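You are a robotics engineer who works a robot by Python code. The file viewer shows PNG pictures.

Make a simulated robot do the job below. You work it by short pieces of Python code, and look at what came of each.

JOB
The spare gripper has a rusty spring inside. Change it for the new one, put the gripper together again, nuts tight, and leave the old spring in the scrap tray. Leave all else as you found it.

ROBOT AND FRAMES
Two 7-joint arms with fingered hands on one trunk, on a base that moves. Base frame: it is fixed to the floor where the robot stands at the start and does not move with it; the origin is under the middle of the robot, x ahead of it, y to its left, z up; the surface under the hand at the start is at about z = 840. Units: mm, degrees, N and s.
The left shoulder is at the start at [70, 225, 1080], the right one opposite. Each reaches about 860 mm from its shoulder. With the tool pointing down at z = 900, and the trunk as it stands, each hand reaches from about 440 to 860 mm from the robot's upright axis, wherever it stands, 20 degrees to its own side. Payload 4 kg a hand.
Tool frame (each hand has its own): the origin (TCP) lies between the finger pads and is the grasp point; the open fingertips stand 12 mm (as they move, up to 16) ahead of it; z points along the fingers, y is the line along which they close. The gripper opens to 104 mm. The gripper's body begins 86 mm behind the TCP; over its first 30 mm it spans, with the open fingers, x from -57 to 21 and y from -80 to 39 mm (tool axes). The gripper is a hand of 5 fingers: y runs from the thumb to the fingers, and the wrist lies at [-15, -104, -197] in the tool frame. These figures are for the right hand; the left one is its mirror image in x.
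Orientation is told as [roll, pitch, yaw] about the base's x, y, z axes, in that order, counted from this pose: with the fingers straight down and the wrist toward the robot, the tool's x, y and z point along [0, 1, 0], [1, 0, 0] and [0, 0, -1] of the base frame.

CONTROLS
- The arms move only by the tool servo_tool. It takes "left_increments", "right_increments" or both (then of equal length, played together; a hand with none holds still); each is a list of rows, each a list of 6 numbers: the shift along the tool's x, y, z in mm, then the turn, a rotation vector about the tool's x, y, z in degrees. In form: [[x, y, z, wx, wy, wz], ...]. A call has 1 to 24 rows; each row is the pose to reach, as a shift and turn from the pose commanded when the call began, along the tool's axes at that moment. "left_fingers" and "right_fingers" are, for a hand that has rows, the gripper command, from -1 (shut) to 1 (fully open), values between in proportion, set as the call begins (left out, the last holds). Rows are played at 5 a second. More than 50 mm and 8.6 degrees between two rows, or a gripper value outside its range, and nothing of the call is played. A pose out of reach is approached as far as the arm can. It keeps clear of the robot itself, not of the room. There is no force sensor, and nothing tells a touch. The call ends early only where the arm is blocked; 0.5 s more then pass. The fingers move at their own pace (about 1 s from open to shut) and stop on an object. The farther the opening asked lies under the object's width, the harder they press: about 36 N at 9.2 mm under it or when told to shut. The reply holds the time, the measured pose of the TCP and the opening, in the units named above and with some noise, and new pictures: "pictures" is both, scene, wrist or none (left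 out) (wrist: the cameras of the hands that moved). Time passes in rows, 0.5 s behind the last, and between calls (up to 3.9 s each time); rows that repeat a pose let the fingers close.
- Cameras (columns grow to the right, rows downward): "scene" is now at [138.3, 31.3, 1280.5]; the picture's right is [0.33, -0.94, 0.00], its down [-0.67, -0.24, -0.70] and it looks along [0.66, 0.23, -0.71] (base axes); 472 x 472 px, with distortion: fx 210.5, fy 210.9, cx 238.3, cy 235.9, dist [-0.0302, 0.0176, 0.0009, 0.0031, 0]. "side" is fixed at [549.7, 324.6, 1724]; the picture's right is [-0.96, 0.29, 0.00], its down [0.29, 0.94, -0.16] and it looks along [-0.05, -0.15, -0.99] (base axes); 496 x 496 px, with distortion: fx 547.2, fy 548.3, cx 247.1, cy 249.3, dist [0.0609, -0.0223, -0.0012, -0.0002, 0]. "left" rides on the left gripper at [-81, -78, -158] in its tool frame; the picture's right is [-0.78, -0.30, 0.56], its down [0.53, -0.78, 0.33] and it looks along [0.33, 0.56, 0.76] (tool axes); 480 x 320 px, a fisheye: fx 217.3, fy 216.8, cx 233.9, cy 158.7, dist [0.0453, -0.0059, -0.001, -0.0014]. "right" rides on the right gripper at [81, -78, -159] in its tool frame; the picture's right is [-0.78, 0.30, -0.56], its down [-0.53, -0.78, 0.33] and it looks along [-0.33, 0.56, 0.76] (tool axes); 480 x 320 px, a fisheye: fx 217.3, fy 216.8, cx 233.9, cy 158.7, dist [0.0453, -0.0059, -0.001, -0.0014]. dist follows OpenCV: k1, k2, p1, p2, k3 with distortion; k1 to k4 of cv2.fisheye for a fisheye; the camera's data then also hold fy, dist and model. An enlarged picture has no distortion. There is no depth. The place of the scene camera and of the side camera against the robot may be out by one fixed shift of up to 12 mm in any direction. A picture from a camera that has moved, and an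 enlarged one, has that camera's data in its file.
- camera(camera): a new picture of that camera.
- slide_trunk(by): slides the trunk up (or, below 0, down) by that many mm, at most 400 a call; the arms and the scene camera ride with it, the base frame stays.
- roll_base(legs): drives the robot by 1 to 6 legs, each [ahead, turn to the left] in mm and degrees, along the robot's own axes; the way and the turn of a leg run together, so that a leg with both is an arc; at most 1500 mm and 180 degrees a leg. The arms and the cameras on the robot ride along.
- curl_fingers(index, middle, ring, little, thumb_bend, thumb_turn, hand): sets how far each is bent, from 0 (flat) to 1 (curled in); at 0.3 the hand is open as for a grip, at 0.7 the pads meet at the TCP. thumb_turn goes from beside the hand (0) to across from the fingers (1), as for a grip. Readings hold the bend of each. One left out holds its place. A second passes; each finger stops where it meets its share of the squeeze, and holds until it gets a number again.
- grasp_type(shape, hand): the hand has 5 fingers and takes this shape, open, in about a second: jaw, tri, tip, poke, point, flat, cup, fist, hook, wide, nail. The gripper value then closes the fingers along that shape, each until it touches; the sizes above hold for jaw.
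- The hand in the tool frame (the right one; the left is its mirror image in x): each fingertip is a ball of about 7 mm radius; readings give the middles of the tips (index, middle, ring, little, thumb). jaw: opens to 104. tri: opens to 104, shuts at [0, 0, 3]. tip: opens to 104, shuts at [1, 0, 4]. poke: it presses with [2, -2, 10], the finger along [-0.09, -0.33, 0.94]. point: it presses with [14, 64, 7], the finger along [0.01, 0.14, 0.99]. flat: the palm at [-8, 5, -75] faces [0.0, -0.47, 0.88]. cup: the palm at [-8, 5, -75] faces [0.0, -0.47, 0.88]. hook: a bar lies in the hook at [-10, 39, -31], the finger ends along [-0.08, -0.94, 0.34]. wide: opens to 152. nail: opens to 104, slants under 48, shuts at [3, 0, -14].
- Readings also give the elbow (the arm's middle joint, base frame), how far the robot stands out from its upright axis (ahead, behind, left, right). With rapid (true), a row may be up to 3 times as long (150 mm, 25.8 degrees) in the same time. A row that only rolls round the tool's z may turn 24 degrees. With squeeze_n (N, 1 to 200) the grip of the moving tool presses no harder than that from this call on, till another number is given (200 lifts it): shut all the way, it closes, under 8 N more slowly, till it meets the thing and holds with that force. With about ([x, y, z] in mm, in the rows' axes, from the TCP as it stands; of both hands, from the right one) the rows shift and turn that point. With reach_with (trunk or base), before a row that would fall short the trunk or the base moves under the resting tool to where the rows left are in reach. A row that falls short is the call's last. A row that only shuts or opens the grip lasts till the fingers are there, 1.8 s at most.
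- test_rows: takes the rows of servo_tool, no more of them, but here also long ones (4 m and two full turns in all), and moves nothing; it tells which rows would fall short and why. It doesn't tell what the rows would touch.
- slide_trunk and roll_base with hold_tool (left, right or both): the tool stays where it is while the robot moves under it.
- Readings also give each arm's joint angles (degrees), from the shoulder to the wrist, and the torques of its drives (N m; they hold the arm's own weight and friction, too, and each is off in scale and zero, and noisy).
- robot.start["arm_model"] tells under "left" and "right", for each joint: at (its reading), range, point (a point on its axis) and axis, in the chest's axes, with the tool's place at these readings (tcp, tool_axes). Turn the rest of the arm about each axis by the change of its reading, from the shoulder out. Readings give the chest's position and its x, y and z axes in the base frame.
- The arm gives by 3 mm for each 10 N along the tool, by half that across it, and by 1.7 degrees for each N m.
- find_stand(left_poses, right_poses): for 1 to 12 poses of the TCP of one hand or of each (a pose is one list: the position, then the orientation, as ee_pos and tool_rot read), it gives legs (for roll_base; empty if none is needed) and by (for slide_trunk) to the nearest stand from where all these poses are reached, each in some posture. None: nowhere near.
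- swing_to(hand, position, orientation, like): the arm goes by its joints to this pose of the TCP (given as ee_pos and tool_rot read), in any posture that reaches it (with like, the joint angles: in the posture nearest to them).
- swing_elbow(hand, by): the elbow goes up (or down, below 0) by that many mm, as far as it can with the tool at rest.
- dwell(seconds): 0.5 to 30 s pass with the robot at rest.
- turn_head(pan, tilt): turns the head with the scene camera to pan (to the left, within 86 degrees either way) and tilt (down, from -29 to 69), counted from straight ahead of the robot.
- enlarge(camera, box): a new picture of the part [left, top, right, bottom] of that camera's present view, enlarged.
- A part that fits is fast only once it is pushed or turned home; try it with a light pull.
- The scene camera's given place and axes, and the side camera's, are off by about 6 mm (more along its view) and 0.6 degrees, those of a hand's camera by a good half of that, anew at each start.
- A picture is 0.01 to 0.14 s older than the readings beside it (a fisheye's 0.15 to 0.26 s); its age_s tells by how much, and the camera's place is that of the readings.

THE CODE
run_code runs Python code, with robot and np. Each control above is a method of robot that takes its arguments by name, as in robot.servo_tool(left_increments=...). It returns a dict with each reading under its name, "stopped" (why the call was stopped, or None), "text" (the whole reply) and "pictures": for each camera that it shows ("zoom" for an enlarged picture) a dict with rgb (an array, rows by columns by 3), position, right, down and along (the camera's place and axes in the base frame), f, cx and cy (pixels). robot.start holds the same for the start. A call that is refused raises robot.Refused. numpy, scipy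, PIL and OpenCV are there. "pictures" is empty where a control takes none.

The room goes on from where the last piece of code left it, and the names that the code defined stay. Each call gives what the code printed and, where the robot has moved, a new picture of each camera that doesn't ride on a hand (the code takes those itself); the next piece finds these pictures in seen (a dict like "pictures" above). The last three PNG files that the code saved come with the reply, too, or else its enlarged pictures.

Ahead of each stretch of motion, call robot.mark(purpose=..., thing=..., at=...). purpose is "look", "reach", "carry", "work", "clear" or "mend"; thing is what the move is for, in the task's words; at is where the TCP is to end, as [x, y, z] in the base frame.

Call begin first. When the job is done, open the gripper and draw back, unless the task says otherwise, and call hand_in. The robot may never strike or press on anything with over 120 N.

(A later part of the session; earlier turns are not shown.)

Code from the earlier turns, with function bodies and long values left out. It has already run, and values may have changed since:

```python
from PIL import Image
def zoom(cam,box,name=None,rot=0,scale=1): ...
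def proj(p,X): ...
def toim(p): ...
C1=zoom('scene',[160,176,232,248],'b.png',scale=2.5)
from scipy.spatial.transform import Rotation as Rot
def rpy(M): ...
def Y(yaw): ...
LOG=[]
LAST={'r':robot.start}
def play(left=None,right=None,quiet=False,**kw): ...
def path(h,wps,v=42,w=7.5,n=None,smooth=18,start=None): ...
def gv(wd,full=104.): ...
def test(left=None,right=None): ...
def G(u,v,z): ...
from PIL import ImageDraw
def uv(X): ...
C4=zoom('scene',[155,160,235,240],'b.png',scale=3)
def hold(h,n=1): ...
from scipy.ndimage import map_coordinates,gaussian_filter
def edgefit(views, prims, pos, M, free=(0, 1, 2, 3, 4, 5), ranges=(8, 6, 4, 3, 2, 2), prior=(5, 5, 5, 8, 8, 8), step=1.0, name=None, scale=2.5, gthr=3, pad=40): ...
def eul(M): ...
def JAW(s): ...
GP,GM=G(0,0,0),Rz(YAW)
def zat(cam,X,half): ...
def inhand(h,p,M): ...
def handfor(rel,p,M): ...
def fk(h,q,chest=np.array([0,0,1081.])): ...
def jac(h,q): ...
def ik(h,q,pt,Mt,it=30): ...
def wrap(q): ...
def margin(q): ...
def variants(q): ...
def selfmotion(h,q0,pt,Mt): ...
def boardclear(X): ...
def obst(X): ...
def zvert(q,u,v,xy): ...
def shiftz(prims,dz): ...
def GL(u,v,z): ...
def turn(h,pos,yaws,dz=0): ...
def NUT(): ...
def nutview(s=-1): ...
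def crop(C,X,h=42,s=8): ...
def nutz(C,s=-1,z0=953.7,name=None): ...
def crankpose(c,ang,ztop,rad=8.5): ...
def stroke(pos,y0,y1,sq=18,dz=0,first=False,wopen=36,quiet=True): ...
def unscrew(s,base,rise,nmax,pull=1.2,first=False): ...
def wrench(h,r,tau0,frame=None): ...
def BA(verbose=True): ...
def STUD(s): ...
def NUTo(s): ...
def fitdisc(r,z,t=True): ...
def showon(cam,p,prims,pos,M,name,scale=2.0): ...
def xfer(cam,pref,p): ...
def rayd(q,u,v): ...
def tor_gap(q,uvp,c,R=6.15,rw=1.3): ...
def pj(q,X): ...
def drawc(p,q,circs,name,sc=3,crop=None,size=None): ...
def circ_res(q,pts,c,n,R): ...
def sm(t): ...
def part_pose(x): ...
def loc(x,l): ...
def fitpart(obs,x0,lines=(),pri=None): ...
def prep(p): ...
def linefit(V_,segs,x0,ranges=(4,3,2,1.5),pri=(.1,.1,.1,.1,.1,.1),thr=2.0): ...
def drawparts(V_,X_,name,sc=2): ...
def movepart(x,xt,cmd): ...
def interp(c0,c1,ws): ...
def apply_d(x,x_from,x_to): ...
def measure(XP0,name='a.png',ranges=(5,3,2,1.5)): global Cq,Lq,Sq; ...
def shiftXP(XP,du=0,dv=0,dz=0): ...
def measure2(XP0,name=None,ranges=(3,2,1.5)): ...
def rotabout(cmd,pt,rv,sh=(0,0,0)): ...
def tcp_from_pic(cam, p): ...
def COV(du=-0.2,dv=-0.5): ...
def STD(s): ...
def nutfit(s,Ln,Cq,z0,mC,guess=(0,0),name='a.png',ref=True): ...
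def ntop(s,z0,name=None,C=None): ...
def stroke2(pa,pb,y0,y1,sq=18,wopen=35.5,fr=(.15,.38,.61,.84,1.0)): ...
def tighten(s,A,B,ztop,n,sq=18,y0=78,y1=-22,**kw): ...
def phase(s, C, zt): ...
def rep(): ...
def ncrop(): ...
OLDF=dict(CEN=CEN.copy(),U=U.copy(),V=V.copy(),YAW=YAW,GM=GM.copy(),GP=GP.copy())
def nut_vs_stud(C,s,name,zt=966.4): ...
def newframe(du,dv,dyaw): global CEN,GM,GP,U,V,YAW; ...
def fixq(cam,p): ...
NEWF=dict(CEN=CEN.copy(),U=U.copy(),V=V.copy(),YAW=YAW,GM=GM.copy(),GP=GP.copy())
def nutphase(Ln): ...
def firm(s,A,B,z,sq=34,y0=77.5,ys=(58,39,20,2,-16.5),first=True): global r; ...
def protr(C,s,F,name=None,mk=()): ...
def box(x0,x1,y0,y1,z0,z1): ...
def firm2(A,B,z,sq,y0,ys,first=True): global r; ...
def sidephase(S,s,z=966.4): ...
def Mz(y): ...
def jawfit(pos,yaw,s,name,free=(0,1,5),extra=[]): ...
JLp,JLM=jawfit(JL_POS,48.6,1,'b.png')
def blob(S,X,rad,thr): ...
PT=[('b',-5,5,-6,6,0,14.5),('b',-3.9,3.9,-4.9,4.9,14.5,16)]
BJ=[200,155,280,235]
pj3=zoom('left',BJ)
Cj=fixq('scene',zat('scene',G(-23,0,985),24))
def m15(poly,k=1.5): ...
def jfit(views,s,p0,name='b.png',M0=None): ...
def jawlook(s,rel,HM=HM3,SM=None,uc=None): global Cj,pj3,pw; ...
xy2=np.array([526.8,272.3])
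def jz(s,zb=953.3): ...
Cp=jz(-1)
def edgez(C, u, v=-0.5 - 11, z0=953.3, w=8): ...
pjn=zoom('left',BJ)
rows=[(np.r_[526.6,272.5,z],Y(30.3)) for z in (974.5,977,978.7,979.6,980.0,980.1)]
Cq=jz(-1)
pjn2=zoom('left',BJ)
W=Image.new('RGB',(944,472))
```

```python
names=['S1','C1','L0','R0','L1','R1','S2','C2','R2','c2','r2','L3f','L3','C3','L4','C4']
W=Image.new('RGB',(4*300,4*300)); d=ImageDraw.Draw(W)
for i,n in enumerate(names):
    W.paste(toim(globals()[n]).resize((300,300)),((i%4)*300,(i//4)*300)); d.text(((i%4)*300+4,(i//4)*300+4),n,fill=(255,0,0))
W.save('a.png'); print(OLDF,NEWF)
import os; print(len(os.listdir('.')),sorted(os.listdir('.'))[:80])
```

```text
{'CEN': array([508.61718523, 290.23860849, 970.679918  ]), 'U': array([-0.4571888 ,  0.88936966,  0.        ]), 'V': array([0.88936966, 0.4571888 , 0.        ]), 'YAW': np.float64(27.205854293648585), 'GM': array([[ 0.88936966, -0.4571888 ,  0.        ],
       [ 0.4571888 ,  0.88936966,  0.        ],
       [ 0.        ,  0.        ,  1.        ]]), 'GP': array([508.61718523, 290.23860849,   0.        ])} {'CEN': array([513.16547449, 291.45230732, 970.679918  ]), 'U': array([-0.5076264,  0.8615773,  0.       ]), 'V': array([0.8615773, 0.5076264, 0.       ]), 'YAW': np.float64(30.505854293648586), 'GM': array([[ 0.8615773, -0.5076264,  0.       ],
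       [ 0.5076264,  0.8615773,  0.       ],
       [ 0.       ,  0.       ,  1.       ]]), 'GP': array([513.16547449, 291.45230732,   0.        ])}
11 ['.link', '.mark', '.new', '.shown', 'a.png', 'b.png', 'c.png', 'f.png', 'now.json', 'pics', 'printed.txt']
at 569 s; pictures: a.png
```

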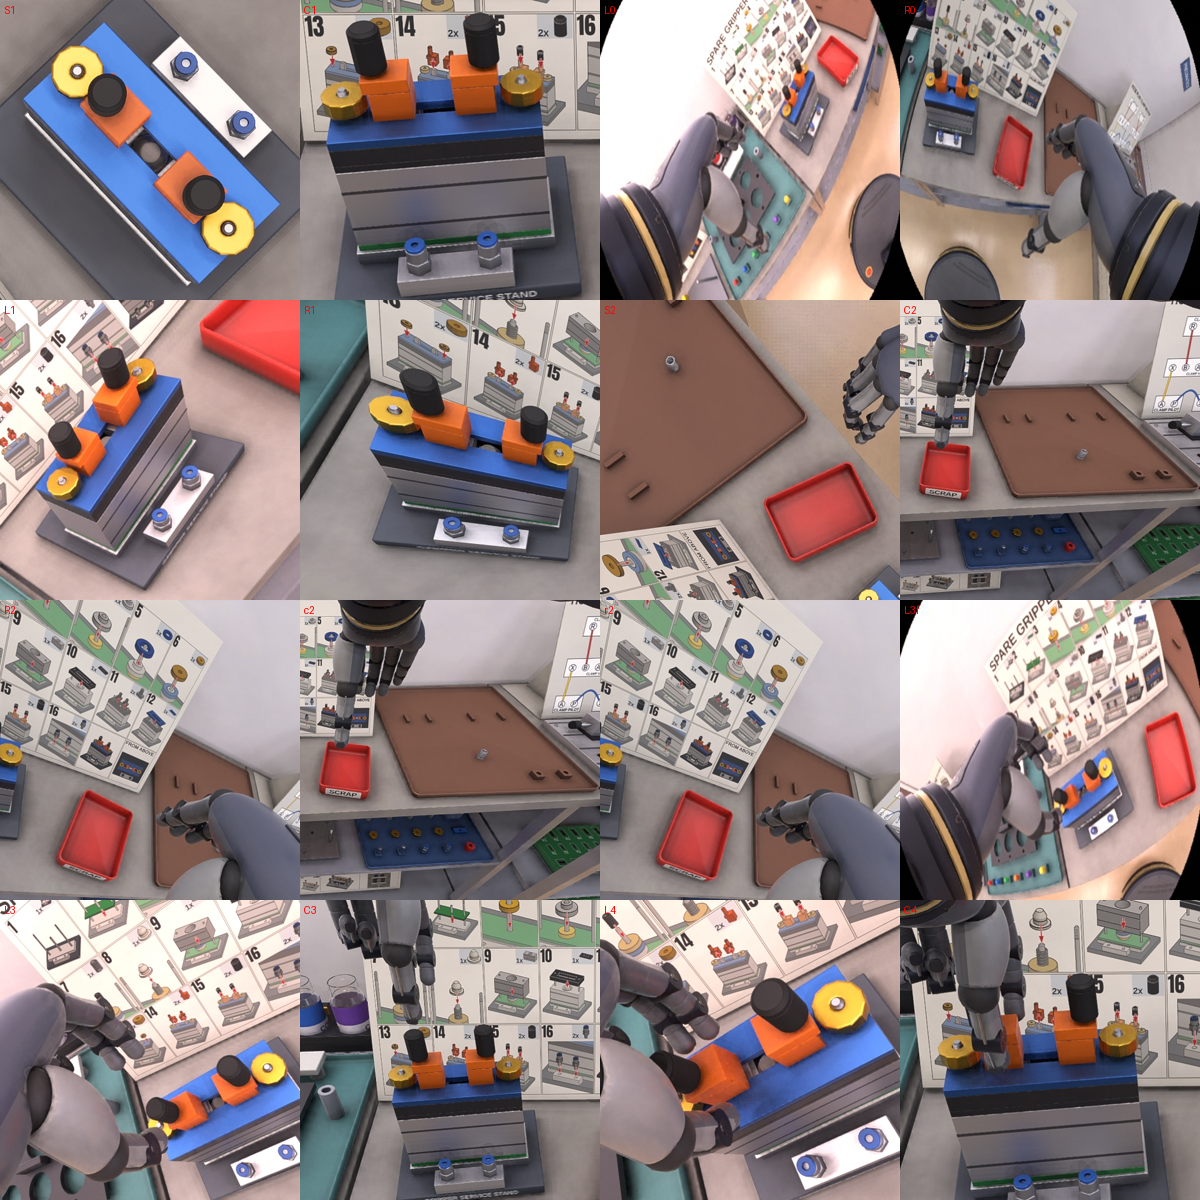

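```python
def Gf(F,u,v,z): return F['GP']+u*F['U']+v*F['V']+np.array([0,0,z])
def edgez2(C,F,u,v,z0,ch,sign,w=8,rng=4):
    q=C['_q']; im=C['rgb'].astype(float); ch_=gaussian_filter(im@np.array(ch,float),0.8)
    zs=np.arange(z0-rng,z0+rng,0.02); out=[]
    for uu in np.linspace(u-w,u+w,9):
        P_=np.asarray(proj(q,np.array([Gf(F,uu,v,z) for z in zs]))).reshape(-1,2)
        val=map_coordinates(ch_,[P_[:,1],P_[:,0]],order=1); out.append(zs[np.argmax(sign*gaussian_filter(np.gradient(val),8))])
    return round(float(np.median(out)),2)
for nm,C,F in (('C1',C1,OLDF),('C4',C4,OLDF),('pressed',Cp,NEWF),('first down',Cj,NEWF),('pulled',Cq,NEWF)):
    C=fixq('scene',dict(C))
    for s in (-1,1):
        if s==1 and nm!='C1': continue
        print(nm,s,'jaw bottom',edgez2(C,F,s*23.5,-11.3,954,(1,0,-1),1),'cover lower front edge',edgez2(C,F,s*23.5,-28,948.3,(-1,0,1),1,rng=2.5))
toim(C1).resize((944,944),Image.BICUBIC).save('a.png'); toim(C4).resize((944,944),Image.BICUBIC).save('b.png')
```

```text
C1 -1 jaw bottom 953.5 cover lower front edge 947.28
C1 1 jaw bottom 953.48 cover lower front edge 947.3
C4 -1 jaw bottom 953.46 cover lower front edge 947.22
pressed -1 jaw bottom 952.58 cover lower front edge 946.52
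first down -1 jaw bottom 952.84 cover lower front edge 946.68
pulled -1 jaw bottom 955.62 cover lower front edge 946.5
at 569 s; pictures: a.png, b.png
```

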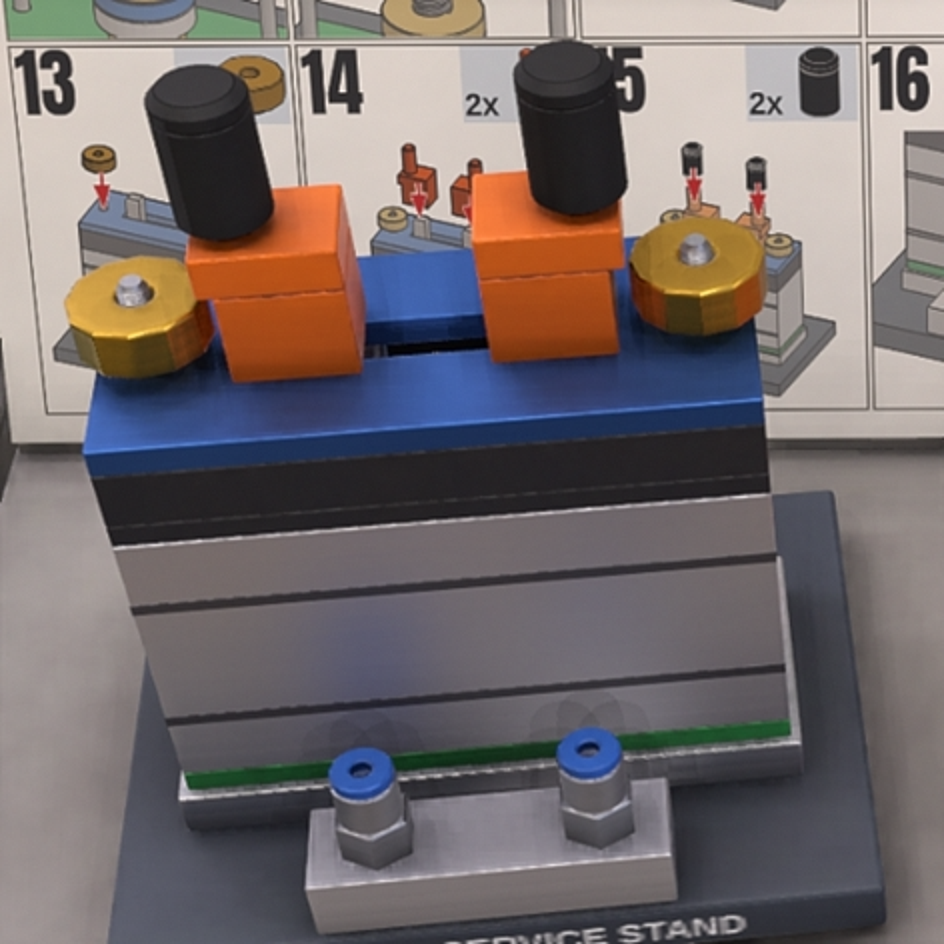

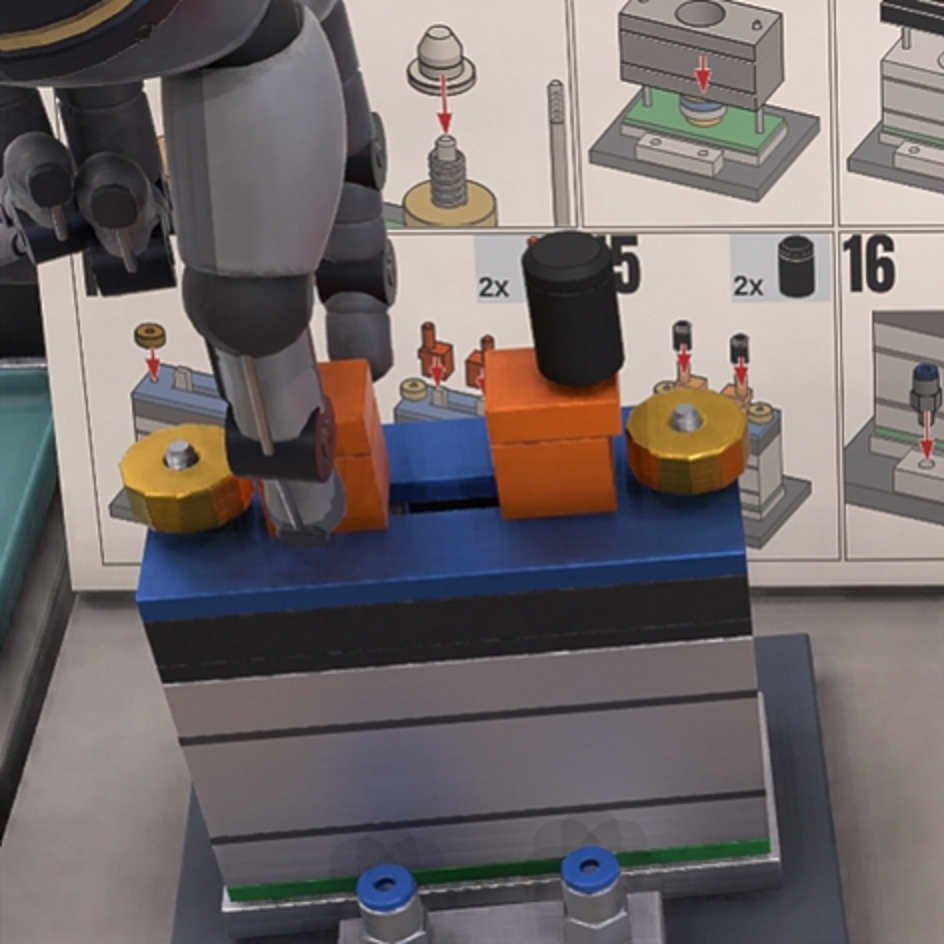

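```python
am=robot.start['arm_model']['left']; print(am if not isinstance(am,dict) else {k:(v if k!='joints' else v[:2]) for k,v in am.items()})
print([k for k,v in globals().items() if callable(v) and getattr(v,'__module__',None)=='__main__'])
```

```text
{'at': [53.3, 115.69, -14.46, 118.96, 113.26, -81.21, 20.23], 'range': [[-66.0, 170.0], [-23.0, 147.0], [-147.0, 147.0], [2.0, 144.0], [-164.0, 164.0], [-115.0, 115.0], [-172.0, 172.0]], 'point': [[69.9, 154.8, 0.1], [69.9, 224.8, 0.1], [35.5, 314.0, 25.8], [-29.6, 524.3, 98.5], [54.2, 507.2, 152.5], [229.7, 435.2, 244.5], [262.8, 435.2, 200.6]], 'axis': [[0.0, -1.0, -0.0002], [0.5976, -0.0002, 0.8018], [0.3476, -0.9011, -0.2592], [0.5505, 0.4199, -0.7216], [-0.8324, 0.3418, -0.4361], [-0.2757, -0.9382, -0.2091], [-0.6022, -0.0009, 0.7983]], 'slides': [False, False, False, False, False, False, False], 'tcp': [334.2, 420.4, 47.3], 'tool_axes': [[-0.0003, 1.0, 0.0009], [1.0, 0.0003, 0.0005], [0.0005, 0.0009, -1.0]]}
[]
at 569 s; pictures: none, as the robot has not moved
```

```python
def jac(q):
    pts=np.array(am['point'],float).copy(); ax=np.array(am['axis'],float).copy(); tcp=np.array(am['tcp'],float)
    for i in range(7):
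        R=Rot.from_rotvec(ax[i]/np.linalg.norm(ax[i])*np.radians(q[i]-am['at'][i])).as_matrix()
        for j in range(i+1,7): pts[j]=pts[i]+R@(pts[j]-pts[i]); ax[j]=R@ax[j]
        tcp=pts[i]+R@(tcp-pts[i])
    return np.array([np.cross(ax[i],(tcp-pts[i])/1000) for i in range(7)]),tcp
J,tcp=jac(LAST['r']['left_joint angles']); print(J.round(3),tcp)
ref=np.array(LOG[-4][0]['left_joint torques'])
def force(r,ref,only_z=False):
    J,_=jac(r['left_joint angles']); d=np.array(r['left_joint torques'])-ref
    w=np.array([1,1,1,1,3,3,3.])
    return np.linalg.lstsq(J*w[:,None],d*w,rcond=None)[0].round(1), round(float(J[:,2]@(d*w*w)/(J[:,2]@(J[:,2]*w*w))),1)
for rr,c in LOG[-7:]: print(rr['time_s'],rr['left_ee_pos'],rr['left_joint torques'],force(rr,ref))
```

```text
[[ 0.1   -0.     0.456]
 [-0.038  0.305 -0.028]
 [ 0.097 -0.207  0.346]
 [-0.252 -0.21  -0.126]
 [-0.168 -0.099 -0.103]
 [ 0.101 -0.196  0.011]
 [ 0.028 -0.025  0.009]] [525.4803473  272.33566089 -99.38958725]
561.8 [526.5, 271.3, 1002.0] [12.01, -4.58, 6.9, -3.18, -0.78, 0.06, -0.03] (array([-0.1, -0.2,  0.4]), 0.4)
562.4 [529.1, 272.5, 995.8] [12.51, -3.75, 7.14, -2.63, -0.85, 0.14, -0.02] (array([-0.4, -0.2,  1.3]), 1.0)
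563.1 [524.6, 274.0, 995.5] [12.29, -4.79, 7.12, -2.78, -0.71, 0.09, -0.02] (array([-0.8, -0.8,  1.1]), 0.6)
565.2 [524.9, 274.2, 989.9] [11.87, -3.6, 6.79, -2.38, -0.85, 0.1, 0.04] (array([0., 0., 0.]), 0.0)
566.8 [525.6, 272.7, 977.4] [11.03, -4.34, 6.23, -2.37, -0.54, 0.09, -0.06] (array([-0.3, -0.5, -1.7]), -1.9)
567.5 [526.6, 273.2, 974.9] [8.68, -3.43, 4.03, -1.39, -0.13, -0.07, -0.05] (array([-0.2,  0.3, -7.2]), -7.3)
568.9 [526.1, 273.1, 980.0] [13.04, -3.52, 7.15, -2.24, -0.71, 0.02, 0.04] (array([-1.9, -0.2,  2.3]), 1.1)
at 569 s; pictures: none, as the robot has not moved
```

```python
robot.mark(purpose="work",thing="right jaw (lift clear and press home again)",at=[526.6,272.5,976])
rows=[(np.r_[526.4,272.8,z],Y(30.0)) for z in (984,990,995,997,996.5,995,993.4,991.8,990,988.7,988.5)]
r=play(left=rows,squeeze_n=28)
print(force(r,ref)); C_=fixq('scene',zat('scene',G(-23,0,970),18)); toim(C_).resize((944,944),Image.BICUBIC).save('a.png'); print(edgez2(C_,NEWF,-23,-11.3,965,(1,0,-1),1,rng=7))
```

```text
t=571.3 left pos [526.6 272.7 989.2] rot [-0.2, -0.1, 30.2] dpos [ 0.2 -0.1  0.7] drot [-0.1 -0.2  0.2] w 13.7 stopped None
   tips [[-1.1, 13.7, 3.2], [8.3, -1.7, -57.9], [25.5, -5.2, -65.4], [35.7, -6.0, -71.1], [0.3, -16.6, 1.9]] q [128.1, 53.8, -116.6, 116.1, 74.5, -84.2, 89.9] tau [12.22, -4.7, 6.7, -2.67, -0.83, 0.1, 0.02]
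(array([-0.1, -0.4,  0.5]), 0.4)
964.74
at 571 s; pictures: scene, side, a.png
```

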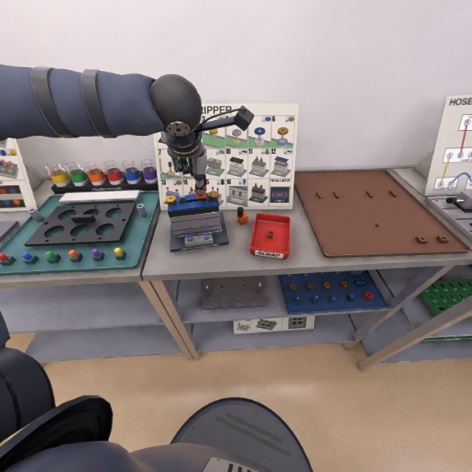

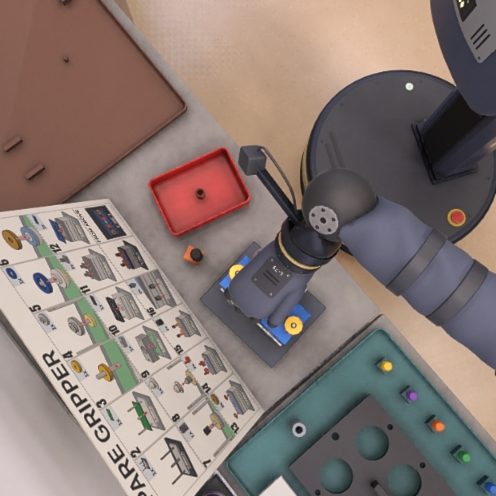

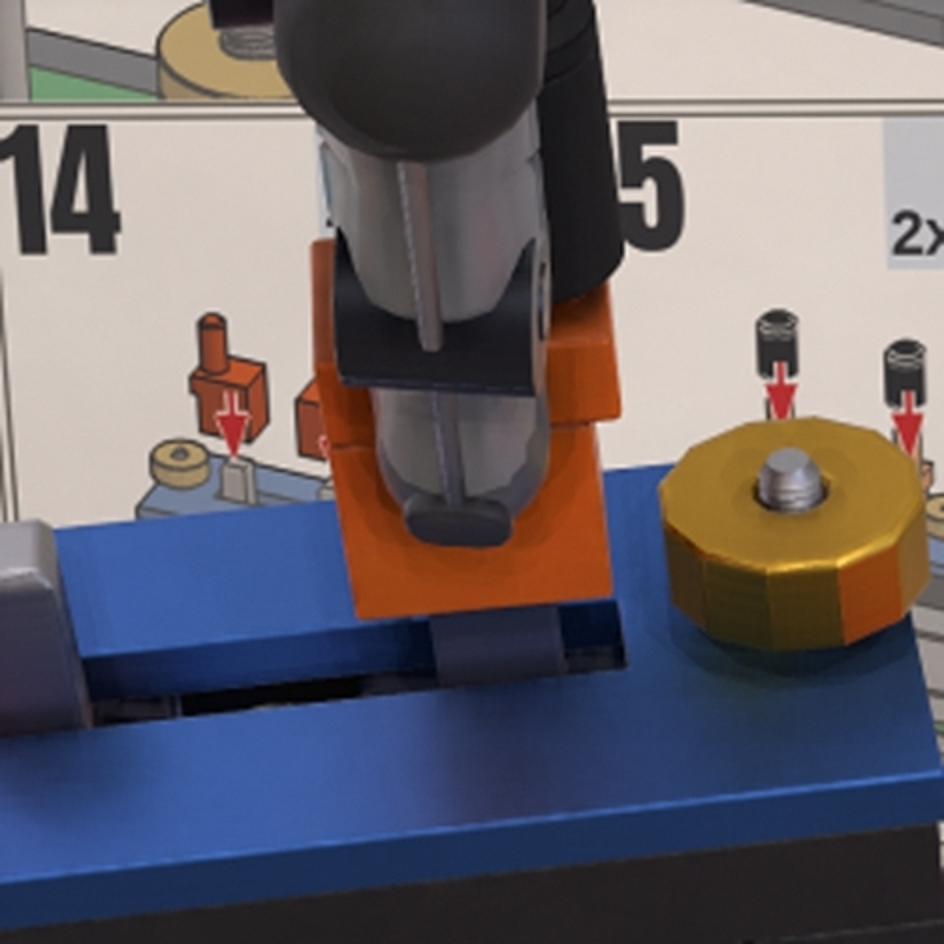

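```python
xy3=np.array([526.8,272.2])
rows=[(np.r_[xy3,z],Y(30.3)) for z in (985,981,977,973,969,965.5,963.5,963.2)]
r=play(left=rows)
print(force(r,ref)); Cp2=jz(-1); toim(Cp2).resize((944,944),Image.BICUBIC).save('a.png')
def jh(C,s,u=23.5): return round(edgez2(C,NEWF,s*u,-11.3,954,(1,0,-1),1)-edgez2(C,NEWF,s*u,-28,947.5,(-1,0,1),1,rng=2.5),2)
print('height over cover edge (orig 6.2):',jh(Cp2,-1))
```

```text
t=573.1 left pos [525.7 271.2 975.2] rot [-0.5, -0.7, 30.1] dpos [-1.1 -1.  12. ] drot [-0.1 -0.9 -0.2] w 13.6 stopped None
   tips [[-1.1, 13.7, 3.2], [8.3, -1.7, -57.9], [25.5, -5.2, -65.4], [35.7, -6.0, -71.1], [0.3, -16.6, 1.9]] q [126.0, 54.1, -116.9, 117.0, 71.7, -83.1, 91.7] tau [3.39, -3.69, 0.22, -0.49, 1.1, 0.22, -0.12]
(array([  1.3,  -1. , -19.2]), -18.4)
height over cover edge (orig 6.2): 6.22
at 573 s; pictures: scene, side, a.png
```

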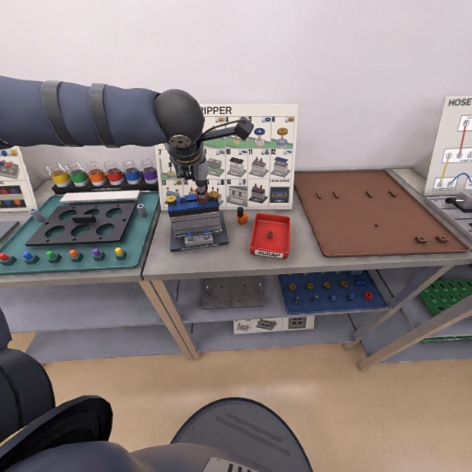

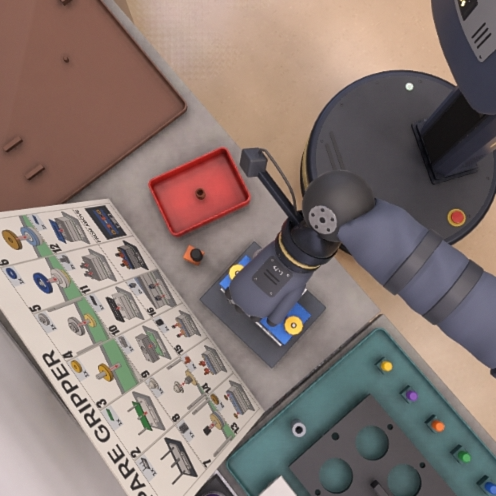

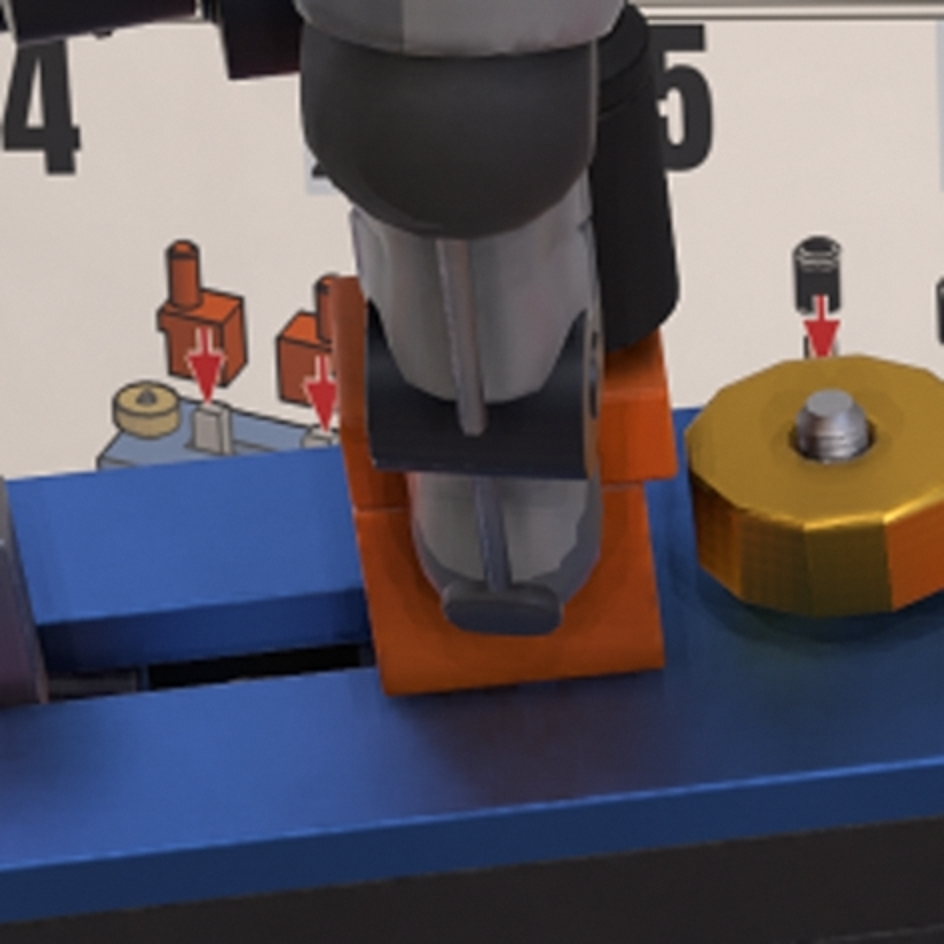

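```python
robot.mark(purpose="work",thing="right jaw (light pull to check the fit)",at=[526.6,272.3,978.6])
rows=[(np.r_[526.6,272.3,z],Y(30.3)) for z in (968,973,976,977.5,978.3,978.6,978.7)]
r=play(left=rows)
print(force(r,ref)); Cq2_=jz(-1); print('height over cover edge (orig 6.2):',jh(Cq2_,-1))
W=Image.new('RGB',(944,472)); W.paste(toim(Cp2),(0,0)); W.paste(toim(Cq2_),(472,0)); W.save('b.png')
```

```text
t=574.6 left pos [526.1 272.6 978.5] rot [-0.1, 0.0, 30.2] dpos [-0.5  0.3 -0.2] drot [-0.1 -0.1 -0.1] w 13.5 stopped None
   tips [[-1.1, 13.7, 3.2], [8.3, -1.7, -57.9], [25.5, -5.2, -65.4], [35.7, -6.0, -71.1], [0.3, -16.6, 1.9]] q [126.4, 54.1, -116.3, 116.6, 73.0, -84.0, 90.8] tau [12.55, -3.55, 7.18, -2.09, -0.77, 0.03, 0.03]
(array([-1.4, -0.2,  1.6]), 0.7)
height over cover edge (orig 6.2): 8.38
at 575 s; pictures: scene, side, b.png
```

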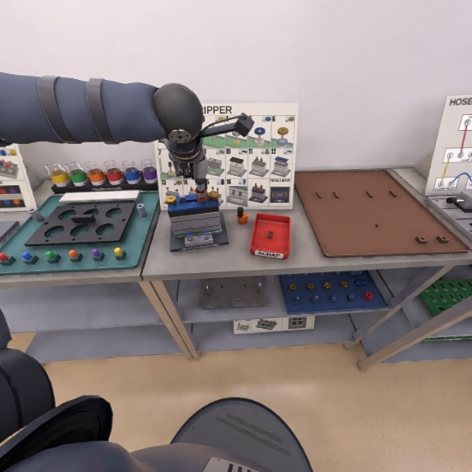

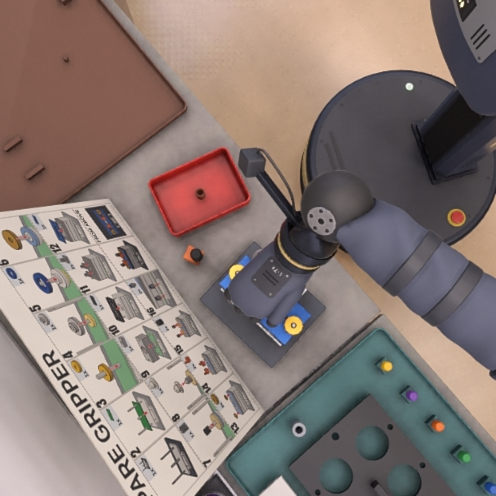

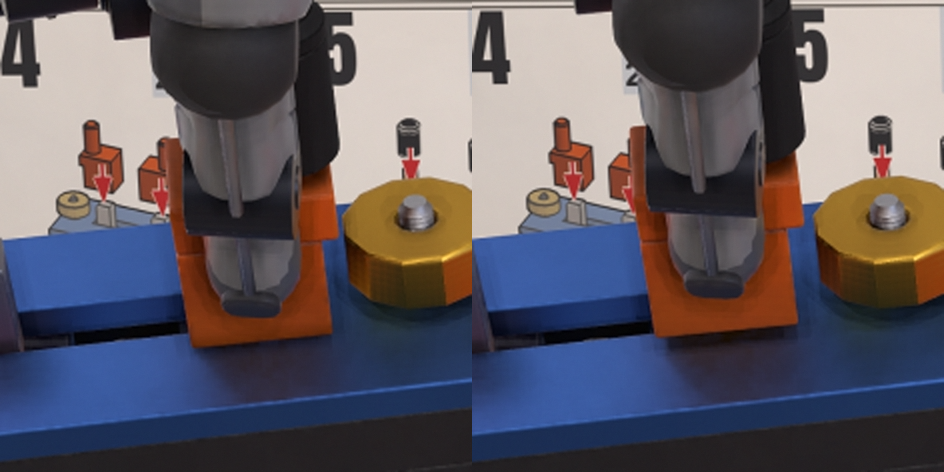

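```python
robot.mark(purpose="carry",thing="right jaw (seat it on its post)",at=[526.7,272.2,975.5])
r=play(left=[(np.r_[526.7,272.2,z],Y(30.4)) for z in (976,974.3,974.2)])
Cs=jz(-1); print('height (orig 6.2):',jh(Cs,-1),force(r,ref))
robot.mark(purpose="reach",thing="left jaw",at=[598,186.5,866.5])
P=path('left',[((526.7,272.2,1018),30.6),((562,229,1018),39),((595,190,968),46.8),((598,186.5,922),47.8)],v=40,w=7.5)
for p,M in P: print(p.round(0),rpy(M).round(0))
print(test(left=P).split('\n')[0])
r=play(left=hold('left',2)+P+[P[-1]],left_fingers=gv(41))
pj_=zoom('left',[225,160,285,220]); toim(pj_).save('a.png')
toim(zoom('left',[130,90,350,310])).save('b.png')
toim(zat('scene',G(-70,0,930),55)).save('c.png')
```

```text
t=575.3 left pos [526.6 272.  977. ] rot [-0.3, -0.2, 30.1] dpos [-0.1 -0.2  2.8] drot [-0.2 -0.3 -0.3] w 13.6 stopped None
   tips [[-1.1, 13.7, 3.2], [8.3, -1.7, -57.9], [25.5, -5.2, -65.4], [35.7, -6.0, -71.1], [0.3, -16.6, 1.9]] q [126.0, 54.1, -116.4, 116.8, 72.5, -83.8, 91.1] tau [10.46, -4.01, 5.56, -1.91, -0.5, 0.2, 0.04]
height (orig 6.2): 6.3 (array([ 0.3, -0.6, -3.4]), -3.2)
[527. 272. 983.] [ 0.  0. 30.]
[ 527.  272. 1011.] [ 0.  0. 30.]
[ 546.  249. 1018.] [ 0.  0. 35.]
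[ 569.  221. 1016.] [ 0.  0. 41.]
[587. 199. 992.] [ 0.  0. 45.]
[596. 189. 959.] [ 0.  0. 47.]
[598. 187. 931.] [ 0.  0. 48.]
[598. 186. 922.] [ 0.  0. 48.]
8 every row is in reach
every row is in reach
t=578.5 left pos [596.5 186.1 920.2] rot [0.2, -0.2, 47.8] dpos [-1.5 -0.4 -1.8] drot [0.3 0.  0. ] w 41.8 stopped None
   tips [[0.0, 26.8, 4.5], [8.5, -3.7, -48.3], [25.2, -6.8, -54.2], [37.7, -8.1, -62.0], [-0.7, -28.1, 2.9]] q [115.4, 28.1, -118.3, 95.9, 76.1, -86.4, 113.2] tau [17.0, -0.61, 6.35, -2.38, -0.73, -0.18, 0.06]
at 579 s; pictures: scene, side, a.png, b.png, c.png
```

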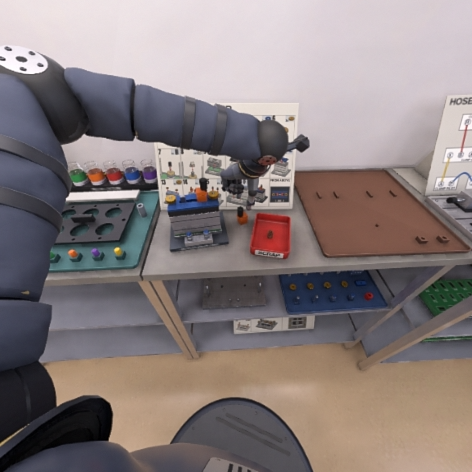

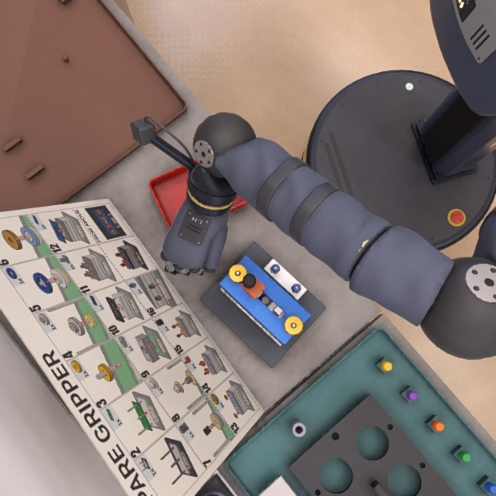

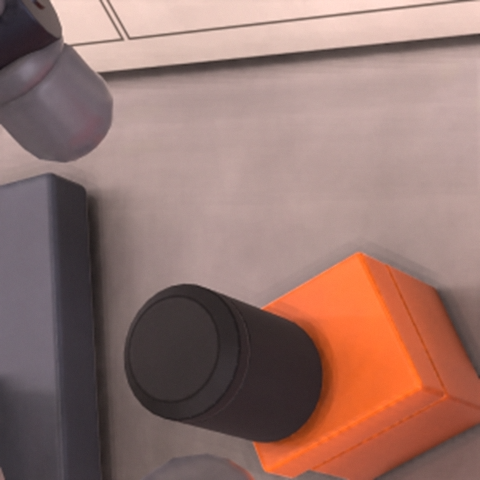

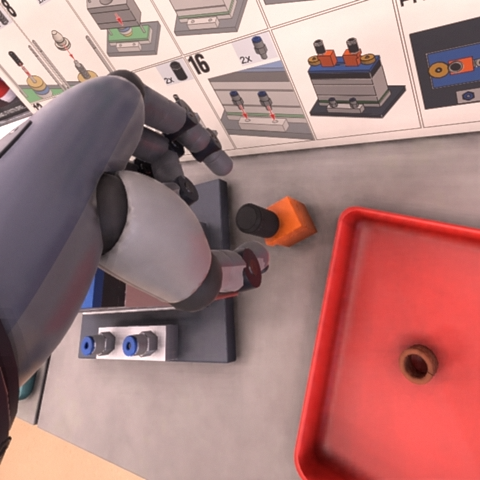

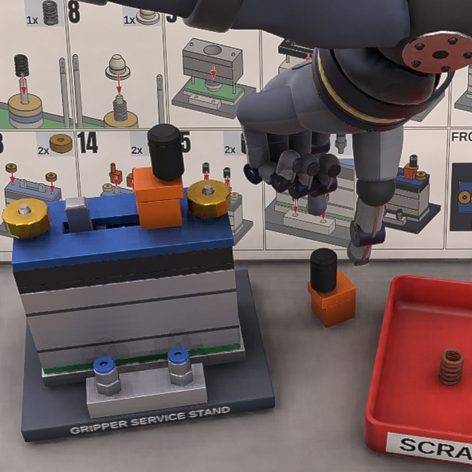

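```python
pj_=zoom('left',[230,165,290,225])
p,M,info=edgefit([('left',pj_,[m15([(60,430),(160,400),(300,430),(300,480),(60,480)],3)])],JAW(1),JLp,Mz(47.8),free=(0,1,5),ranges=(20,12,8,5,3),name='a.png',scale=1.5)
print(p.round(2),Rot.from_matrix(M).as_euler('xyz',degrees=True).round(2),info)
p,M,info=edgefit([('left',pj_,[m15([(60,430),(160,400),(300,430),(300,480),(60,480)],3)])],JAW(1),JLp,Mz(47.8),free=(0,1,2,5),ranges=(20,12,8,5,3))
print(p.round(2),Rot.from_matrix(M).as_euler('xyz',degrees=True).round(2),info)
Sc=fixq('side',zat('side',G(-70,10,980),55)); toim(Sc).resize((992,992),Image.BICUBIC).save('b.png')
Cs=fixq('scene',zat('scene',G(0,0,975),30)); toim(Cs).resize((944,944),Image.BICUBIC).save('c.png'); print('height',jh(Cs,-1))
p,M,info=edgefit([('side',Sc),('scene',Cs)],JAW(-1),G(-23.7,-0.3,953.3),GM,ranges=(6,4,3,2)); print(uv(p).round(2),Rot.from_matrix(GM.T@M).as_rotvec(degrees=True).round(2),info)
p,M,info=edgefit([('side',Sc),('scene',Cs)],PT,G(23,0,953.5),GM,free=(0,1,2),ranges=(5,3,2)); print('left post',uv(p).round(2),info)
```

```text
[599.34 184.67 841.13] [ 0.    0.   49.13] n=380 med=0.75
[599.07 185.46 839.34] [ 0.    0.   47.65] n=416 med=0.58
height 6.12
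[-22.7  -0.6 953.4] [-0.06 -0.19  0.68] n=769 med=0.65
left post [ 23.1  -0.3 954. ] n=183 med=0.29
at 579 s; pictures: a.png, b.png, c.png
```

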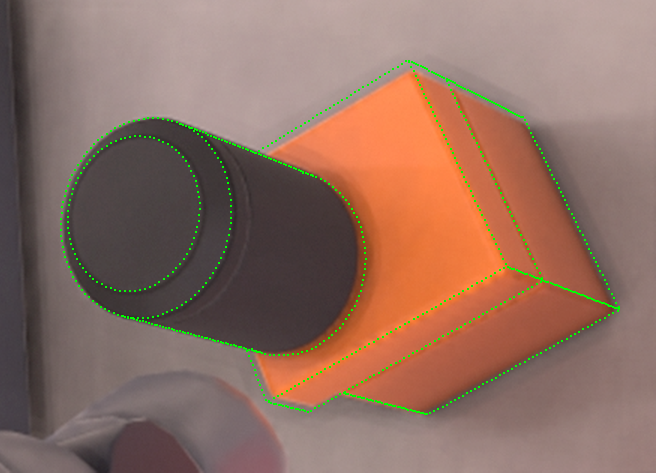

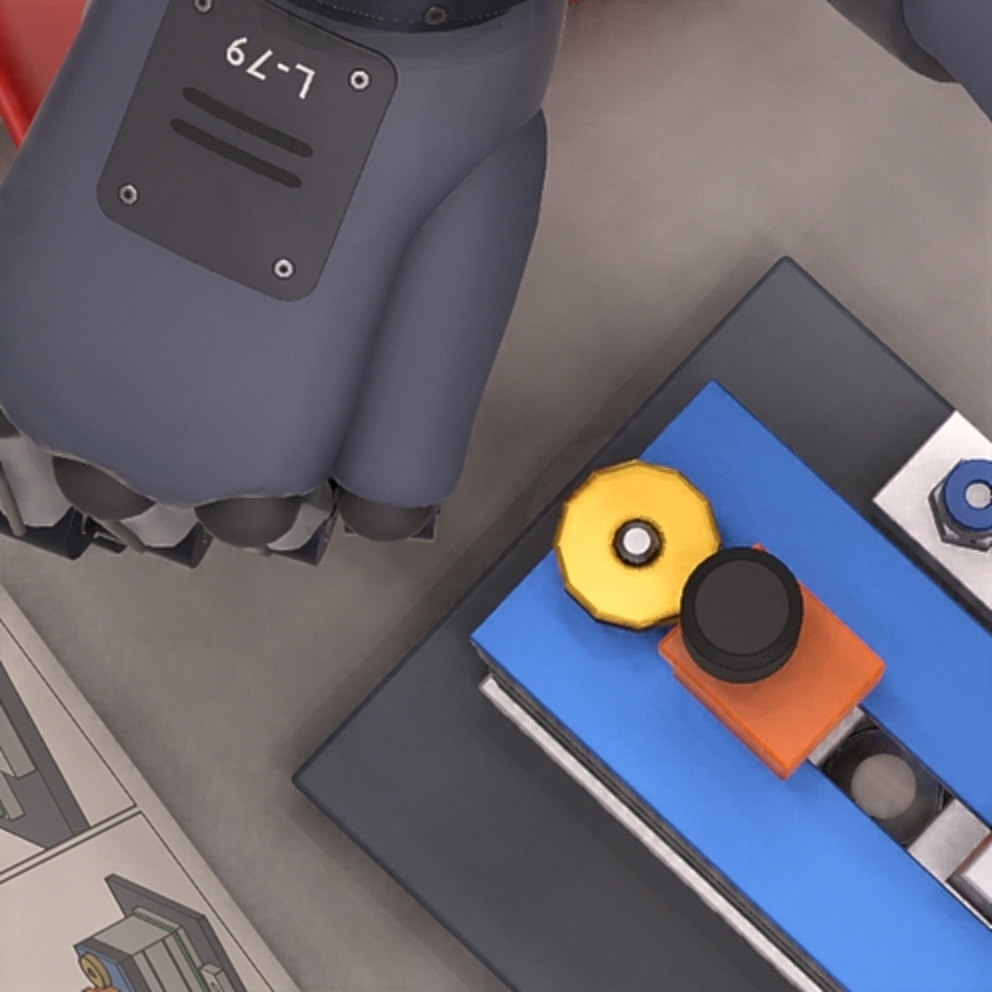

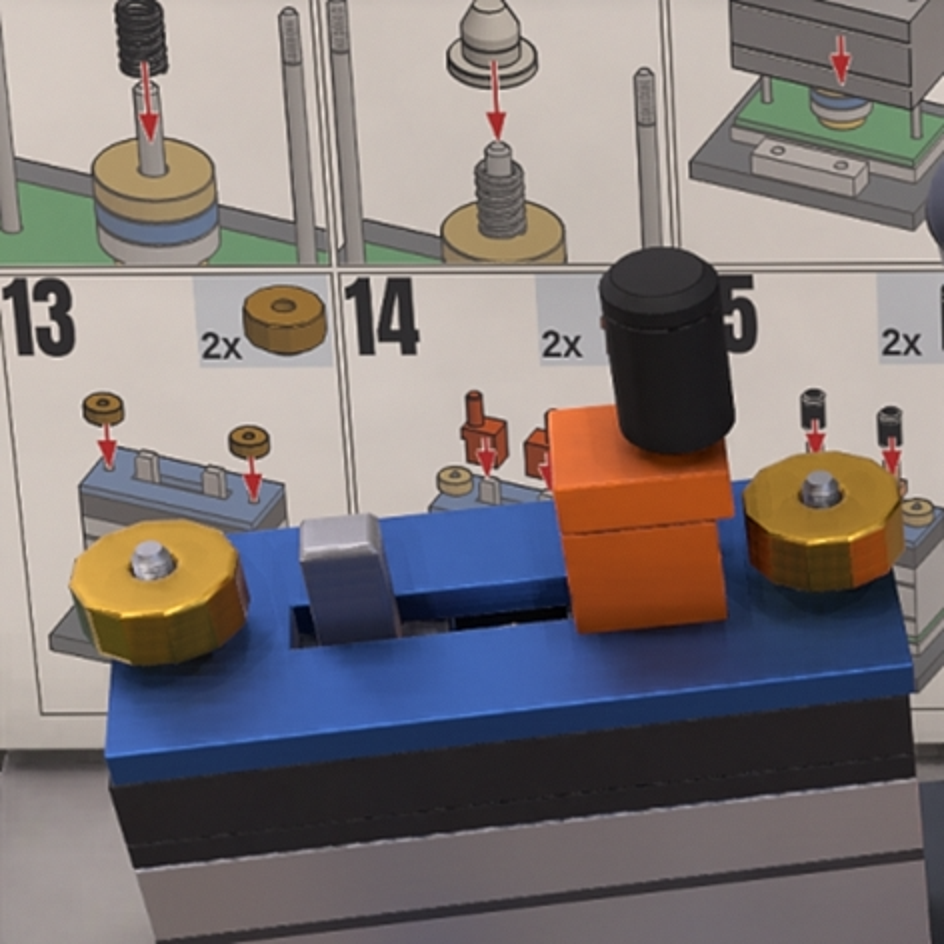

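```python
q=Sc['_q']; us=[]
for px,z in (((440,535),990),((465,480),1020),((440,500),975),((500,310),1040)):
    d=rayd(q,px[0]/2,px[1]/2); X=q['position']+d*(z-q['position'][2])/d[2]; print(uv(X).round(1)); us.append(uv(X)[0])
assert max(us)<-69
robot.mark(purpose="reach",thing="left jaw",at=[599.3,186.1,866.5])
P=path('left',[((599.3,186.1,866.5),48)],v=18)
r=play(left=P+[P[-1]])
```

```text
[-72.4  20.5 990. ]
[ -71.7   13.7 1020. ]
[-77.9  16.  975. ]
[ -82.2   -5.9 1040. ]
t=579.9 left pos [600.4 188.2 871.1] rot [-0.2, -0.3, 47.8] dpos [1.1 2.1 4.6] drot [ 0.1 -0.3 -0.2] w 41.8 stopped None
   tips [[0.0, 26.8, 4.5], [9.1, -2.6, -50.4], [25.2, -6.8, -54.2], [37.7, -8.1, -62.0], [-0.7, -28.1, 2.9]] q [110.6, 27.4, -120.8, 95.4, 71.7, -82.9, 116.7] tau [11.51, -2.13, 4.8, -0.29, 0.67, 0.6, 0.0]
at 580 s; pictures: scene, side
```

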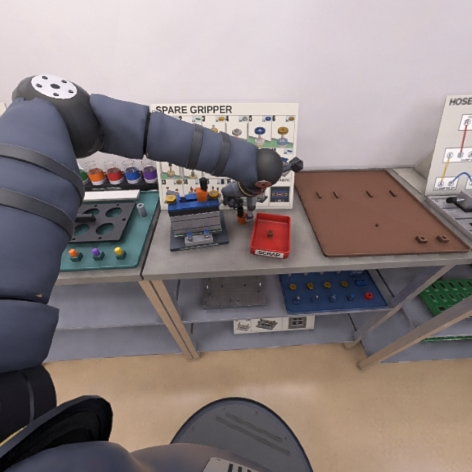

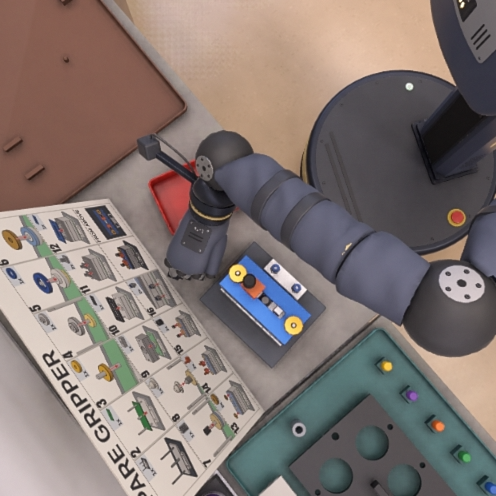

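```python
print(force(r,np.array(LOG[-2][0]['left_joint torques'])), r['left_bend'])
toim(zoom('left',[185,140,285,240])).resize((960,960),Image.BICUBIC).save('a.png')
toim(zat('scene',(597,186,890),24)).resize((944,944),Image.BICUBIC).save('b.png')
for rr,c in LOG[-16:]: print(rr['left_grip_width'],rr['left_bend'],rr['left_fingertips'][1])
```

```text
(array([-1.6, -3. , -9.4]), -10.8) [0.54, 0.94, 0.95, 0.96, 0.52, 1.0]
41.8 [0.54, 0.93, 0.95, 0.96, 0.53, 1.0] [9.2, -4.0, -47.0]
41.8 [0.54, 0.93, 0.95, 0.96, 0.53, 1.0] [9.2, -4.0, -47.0]
16.2 [0.65, 0.96, 0.97, 0.98, 0.62, 1.0] [9.1, -4.0, -50.9]
14.3 [0.65, 1.0, 1.0, 1.0, 0.61, 1.0] [8.3, -1.7, -57.9]
14.3 [0.65, 1.0, 1.0, 1.0, 0.61, 1.0] [8.3, -1.7, -57.9]
14.3 [0.65, 1.0, 1.0, 1.0, 0.61, 1.0] [8.3, -1.7, -57.9]
14.3 [0.65, 1.0, 1.0, 1.0, 0.62, 1.0] [8.3, -1.7, -57.9]
14.3 [0.65, 1.0, 1.0, 1.0, 0.62, 1.0] [8.3, -1.7, -57.9]
14.4 [0.65, 1.0, 1.0, 1.0, 0.62, 1.0] [8.3, -1.7, -57.9]
14.3 [0.65, 1.0, 1.0, 1.0, 0.62, 1.0] [8.3, -1.7, -57.9]
13.7 [0.65, 1.0, 1.0, 1.0, 0.62, 1.0] [8.3, -1.7, -57.9]
13.6 [0.65, 1.0, 1.0, 1.0, 0.62, 1.0] [8.3, -1.7, -57.9]
13.5 [0.65, 1.0, 1.0, 1.0, 0.62, 1.0] [8.3, -1.7, -57.9]
13.6 [0.65, 1.0, 1.0, 1.0, 0.62, 1.0] [8.3, -1.7, -57.9]
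41.8 [0.54, 0.93, 0.95, 0.96, 0.52, 1.0] [8.5, -3.7, -48.3]
41.8 [0.54, 0.94, 0.95, 0.96, 0.52, 1.0] [9.1, -2.6, -50.4]
at 580 s; pictures: a.png, b.png
```

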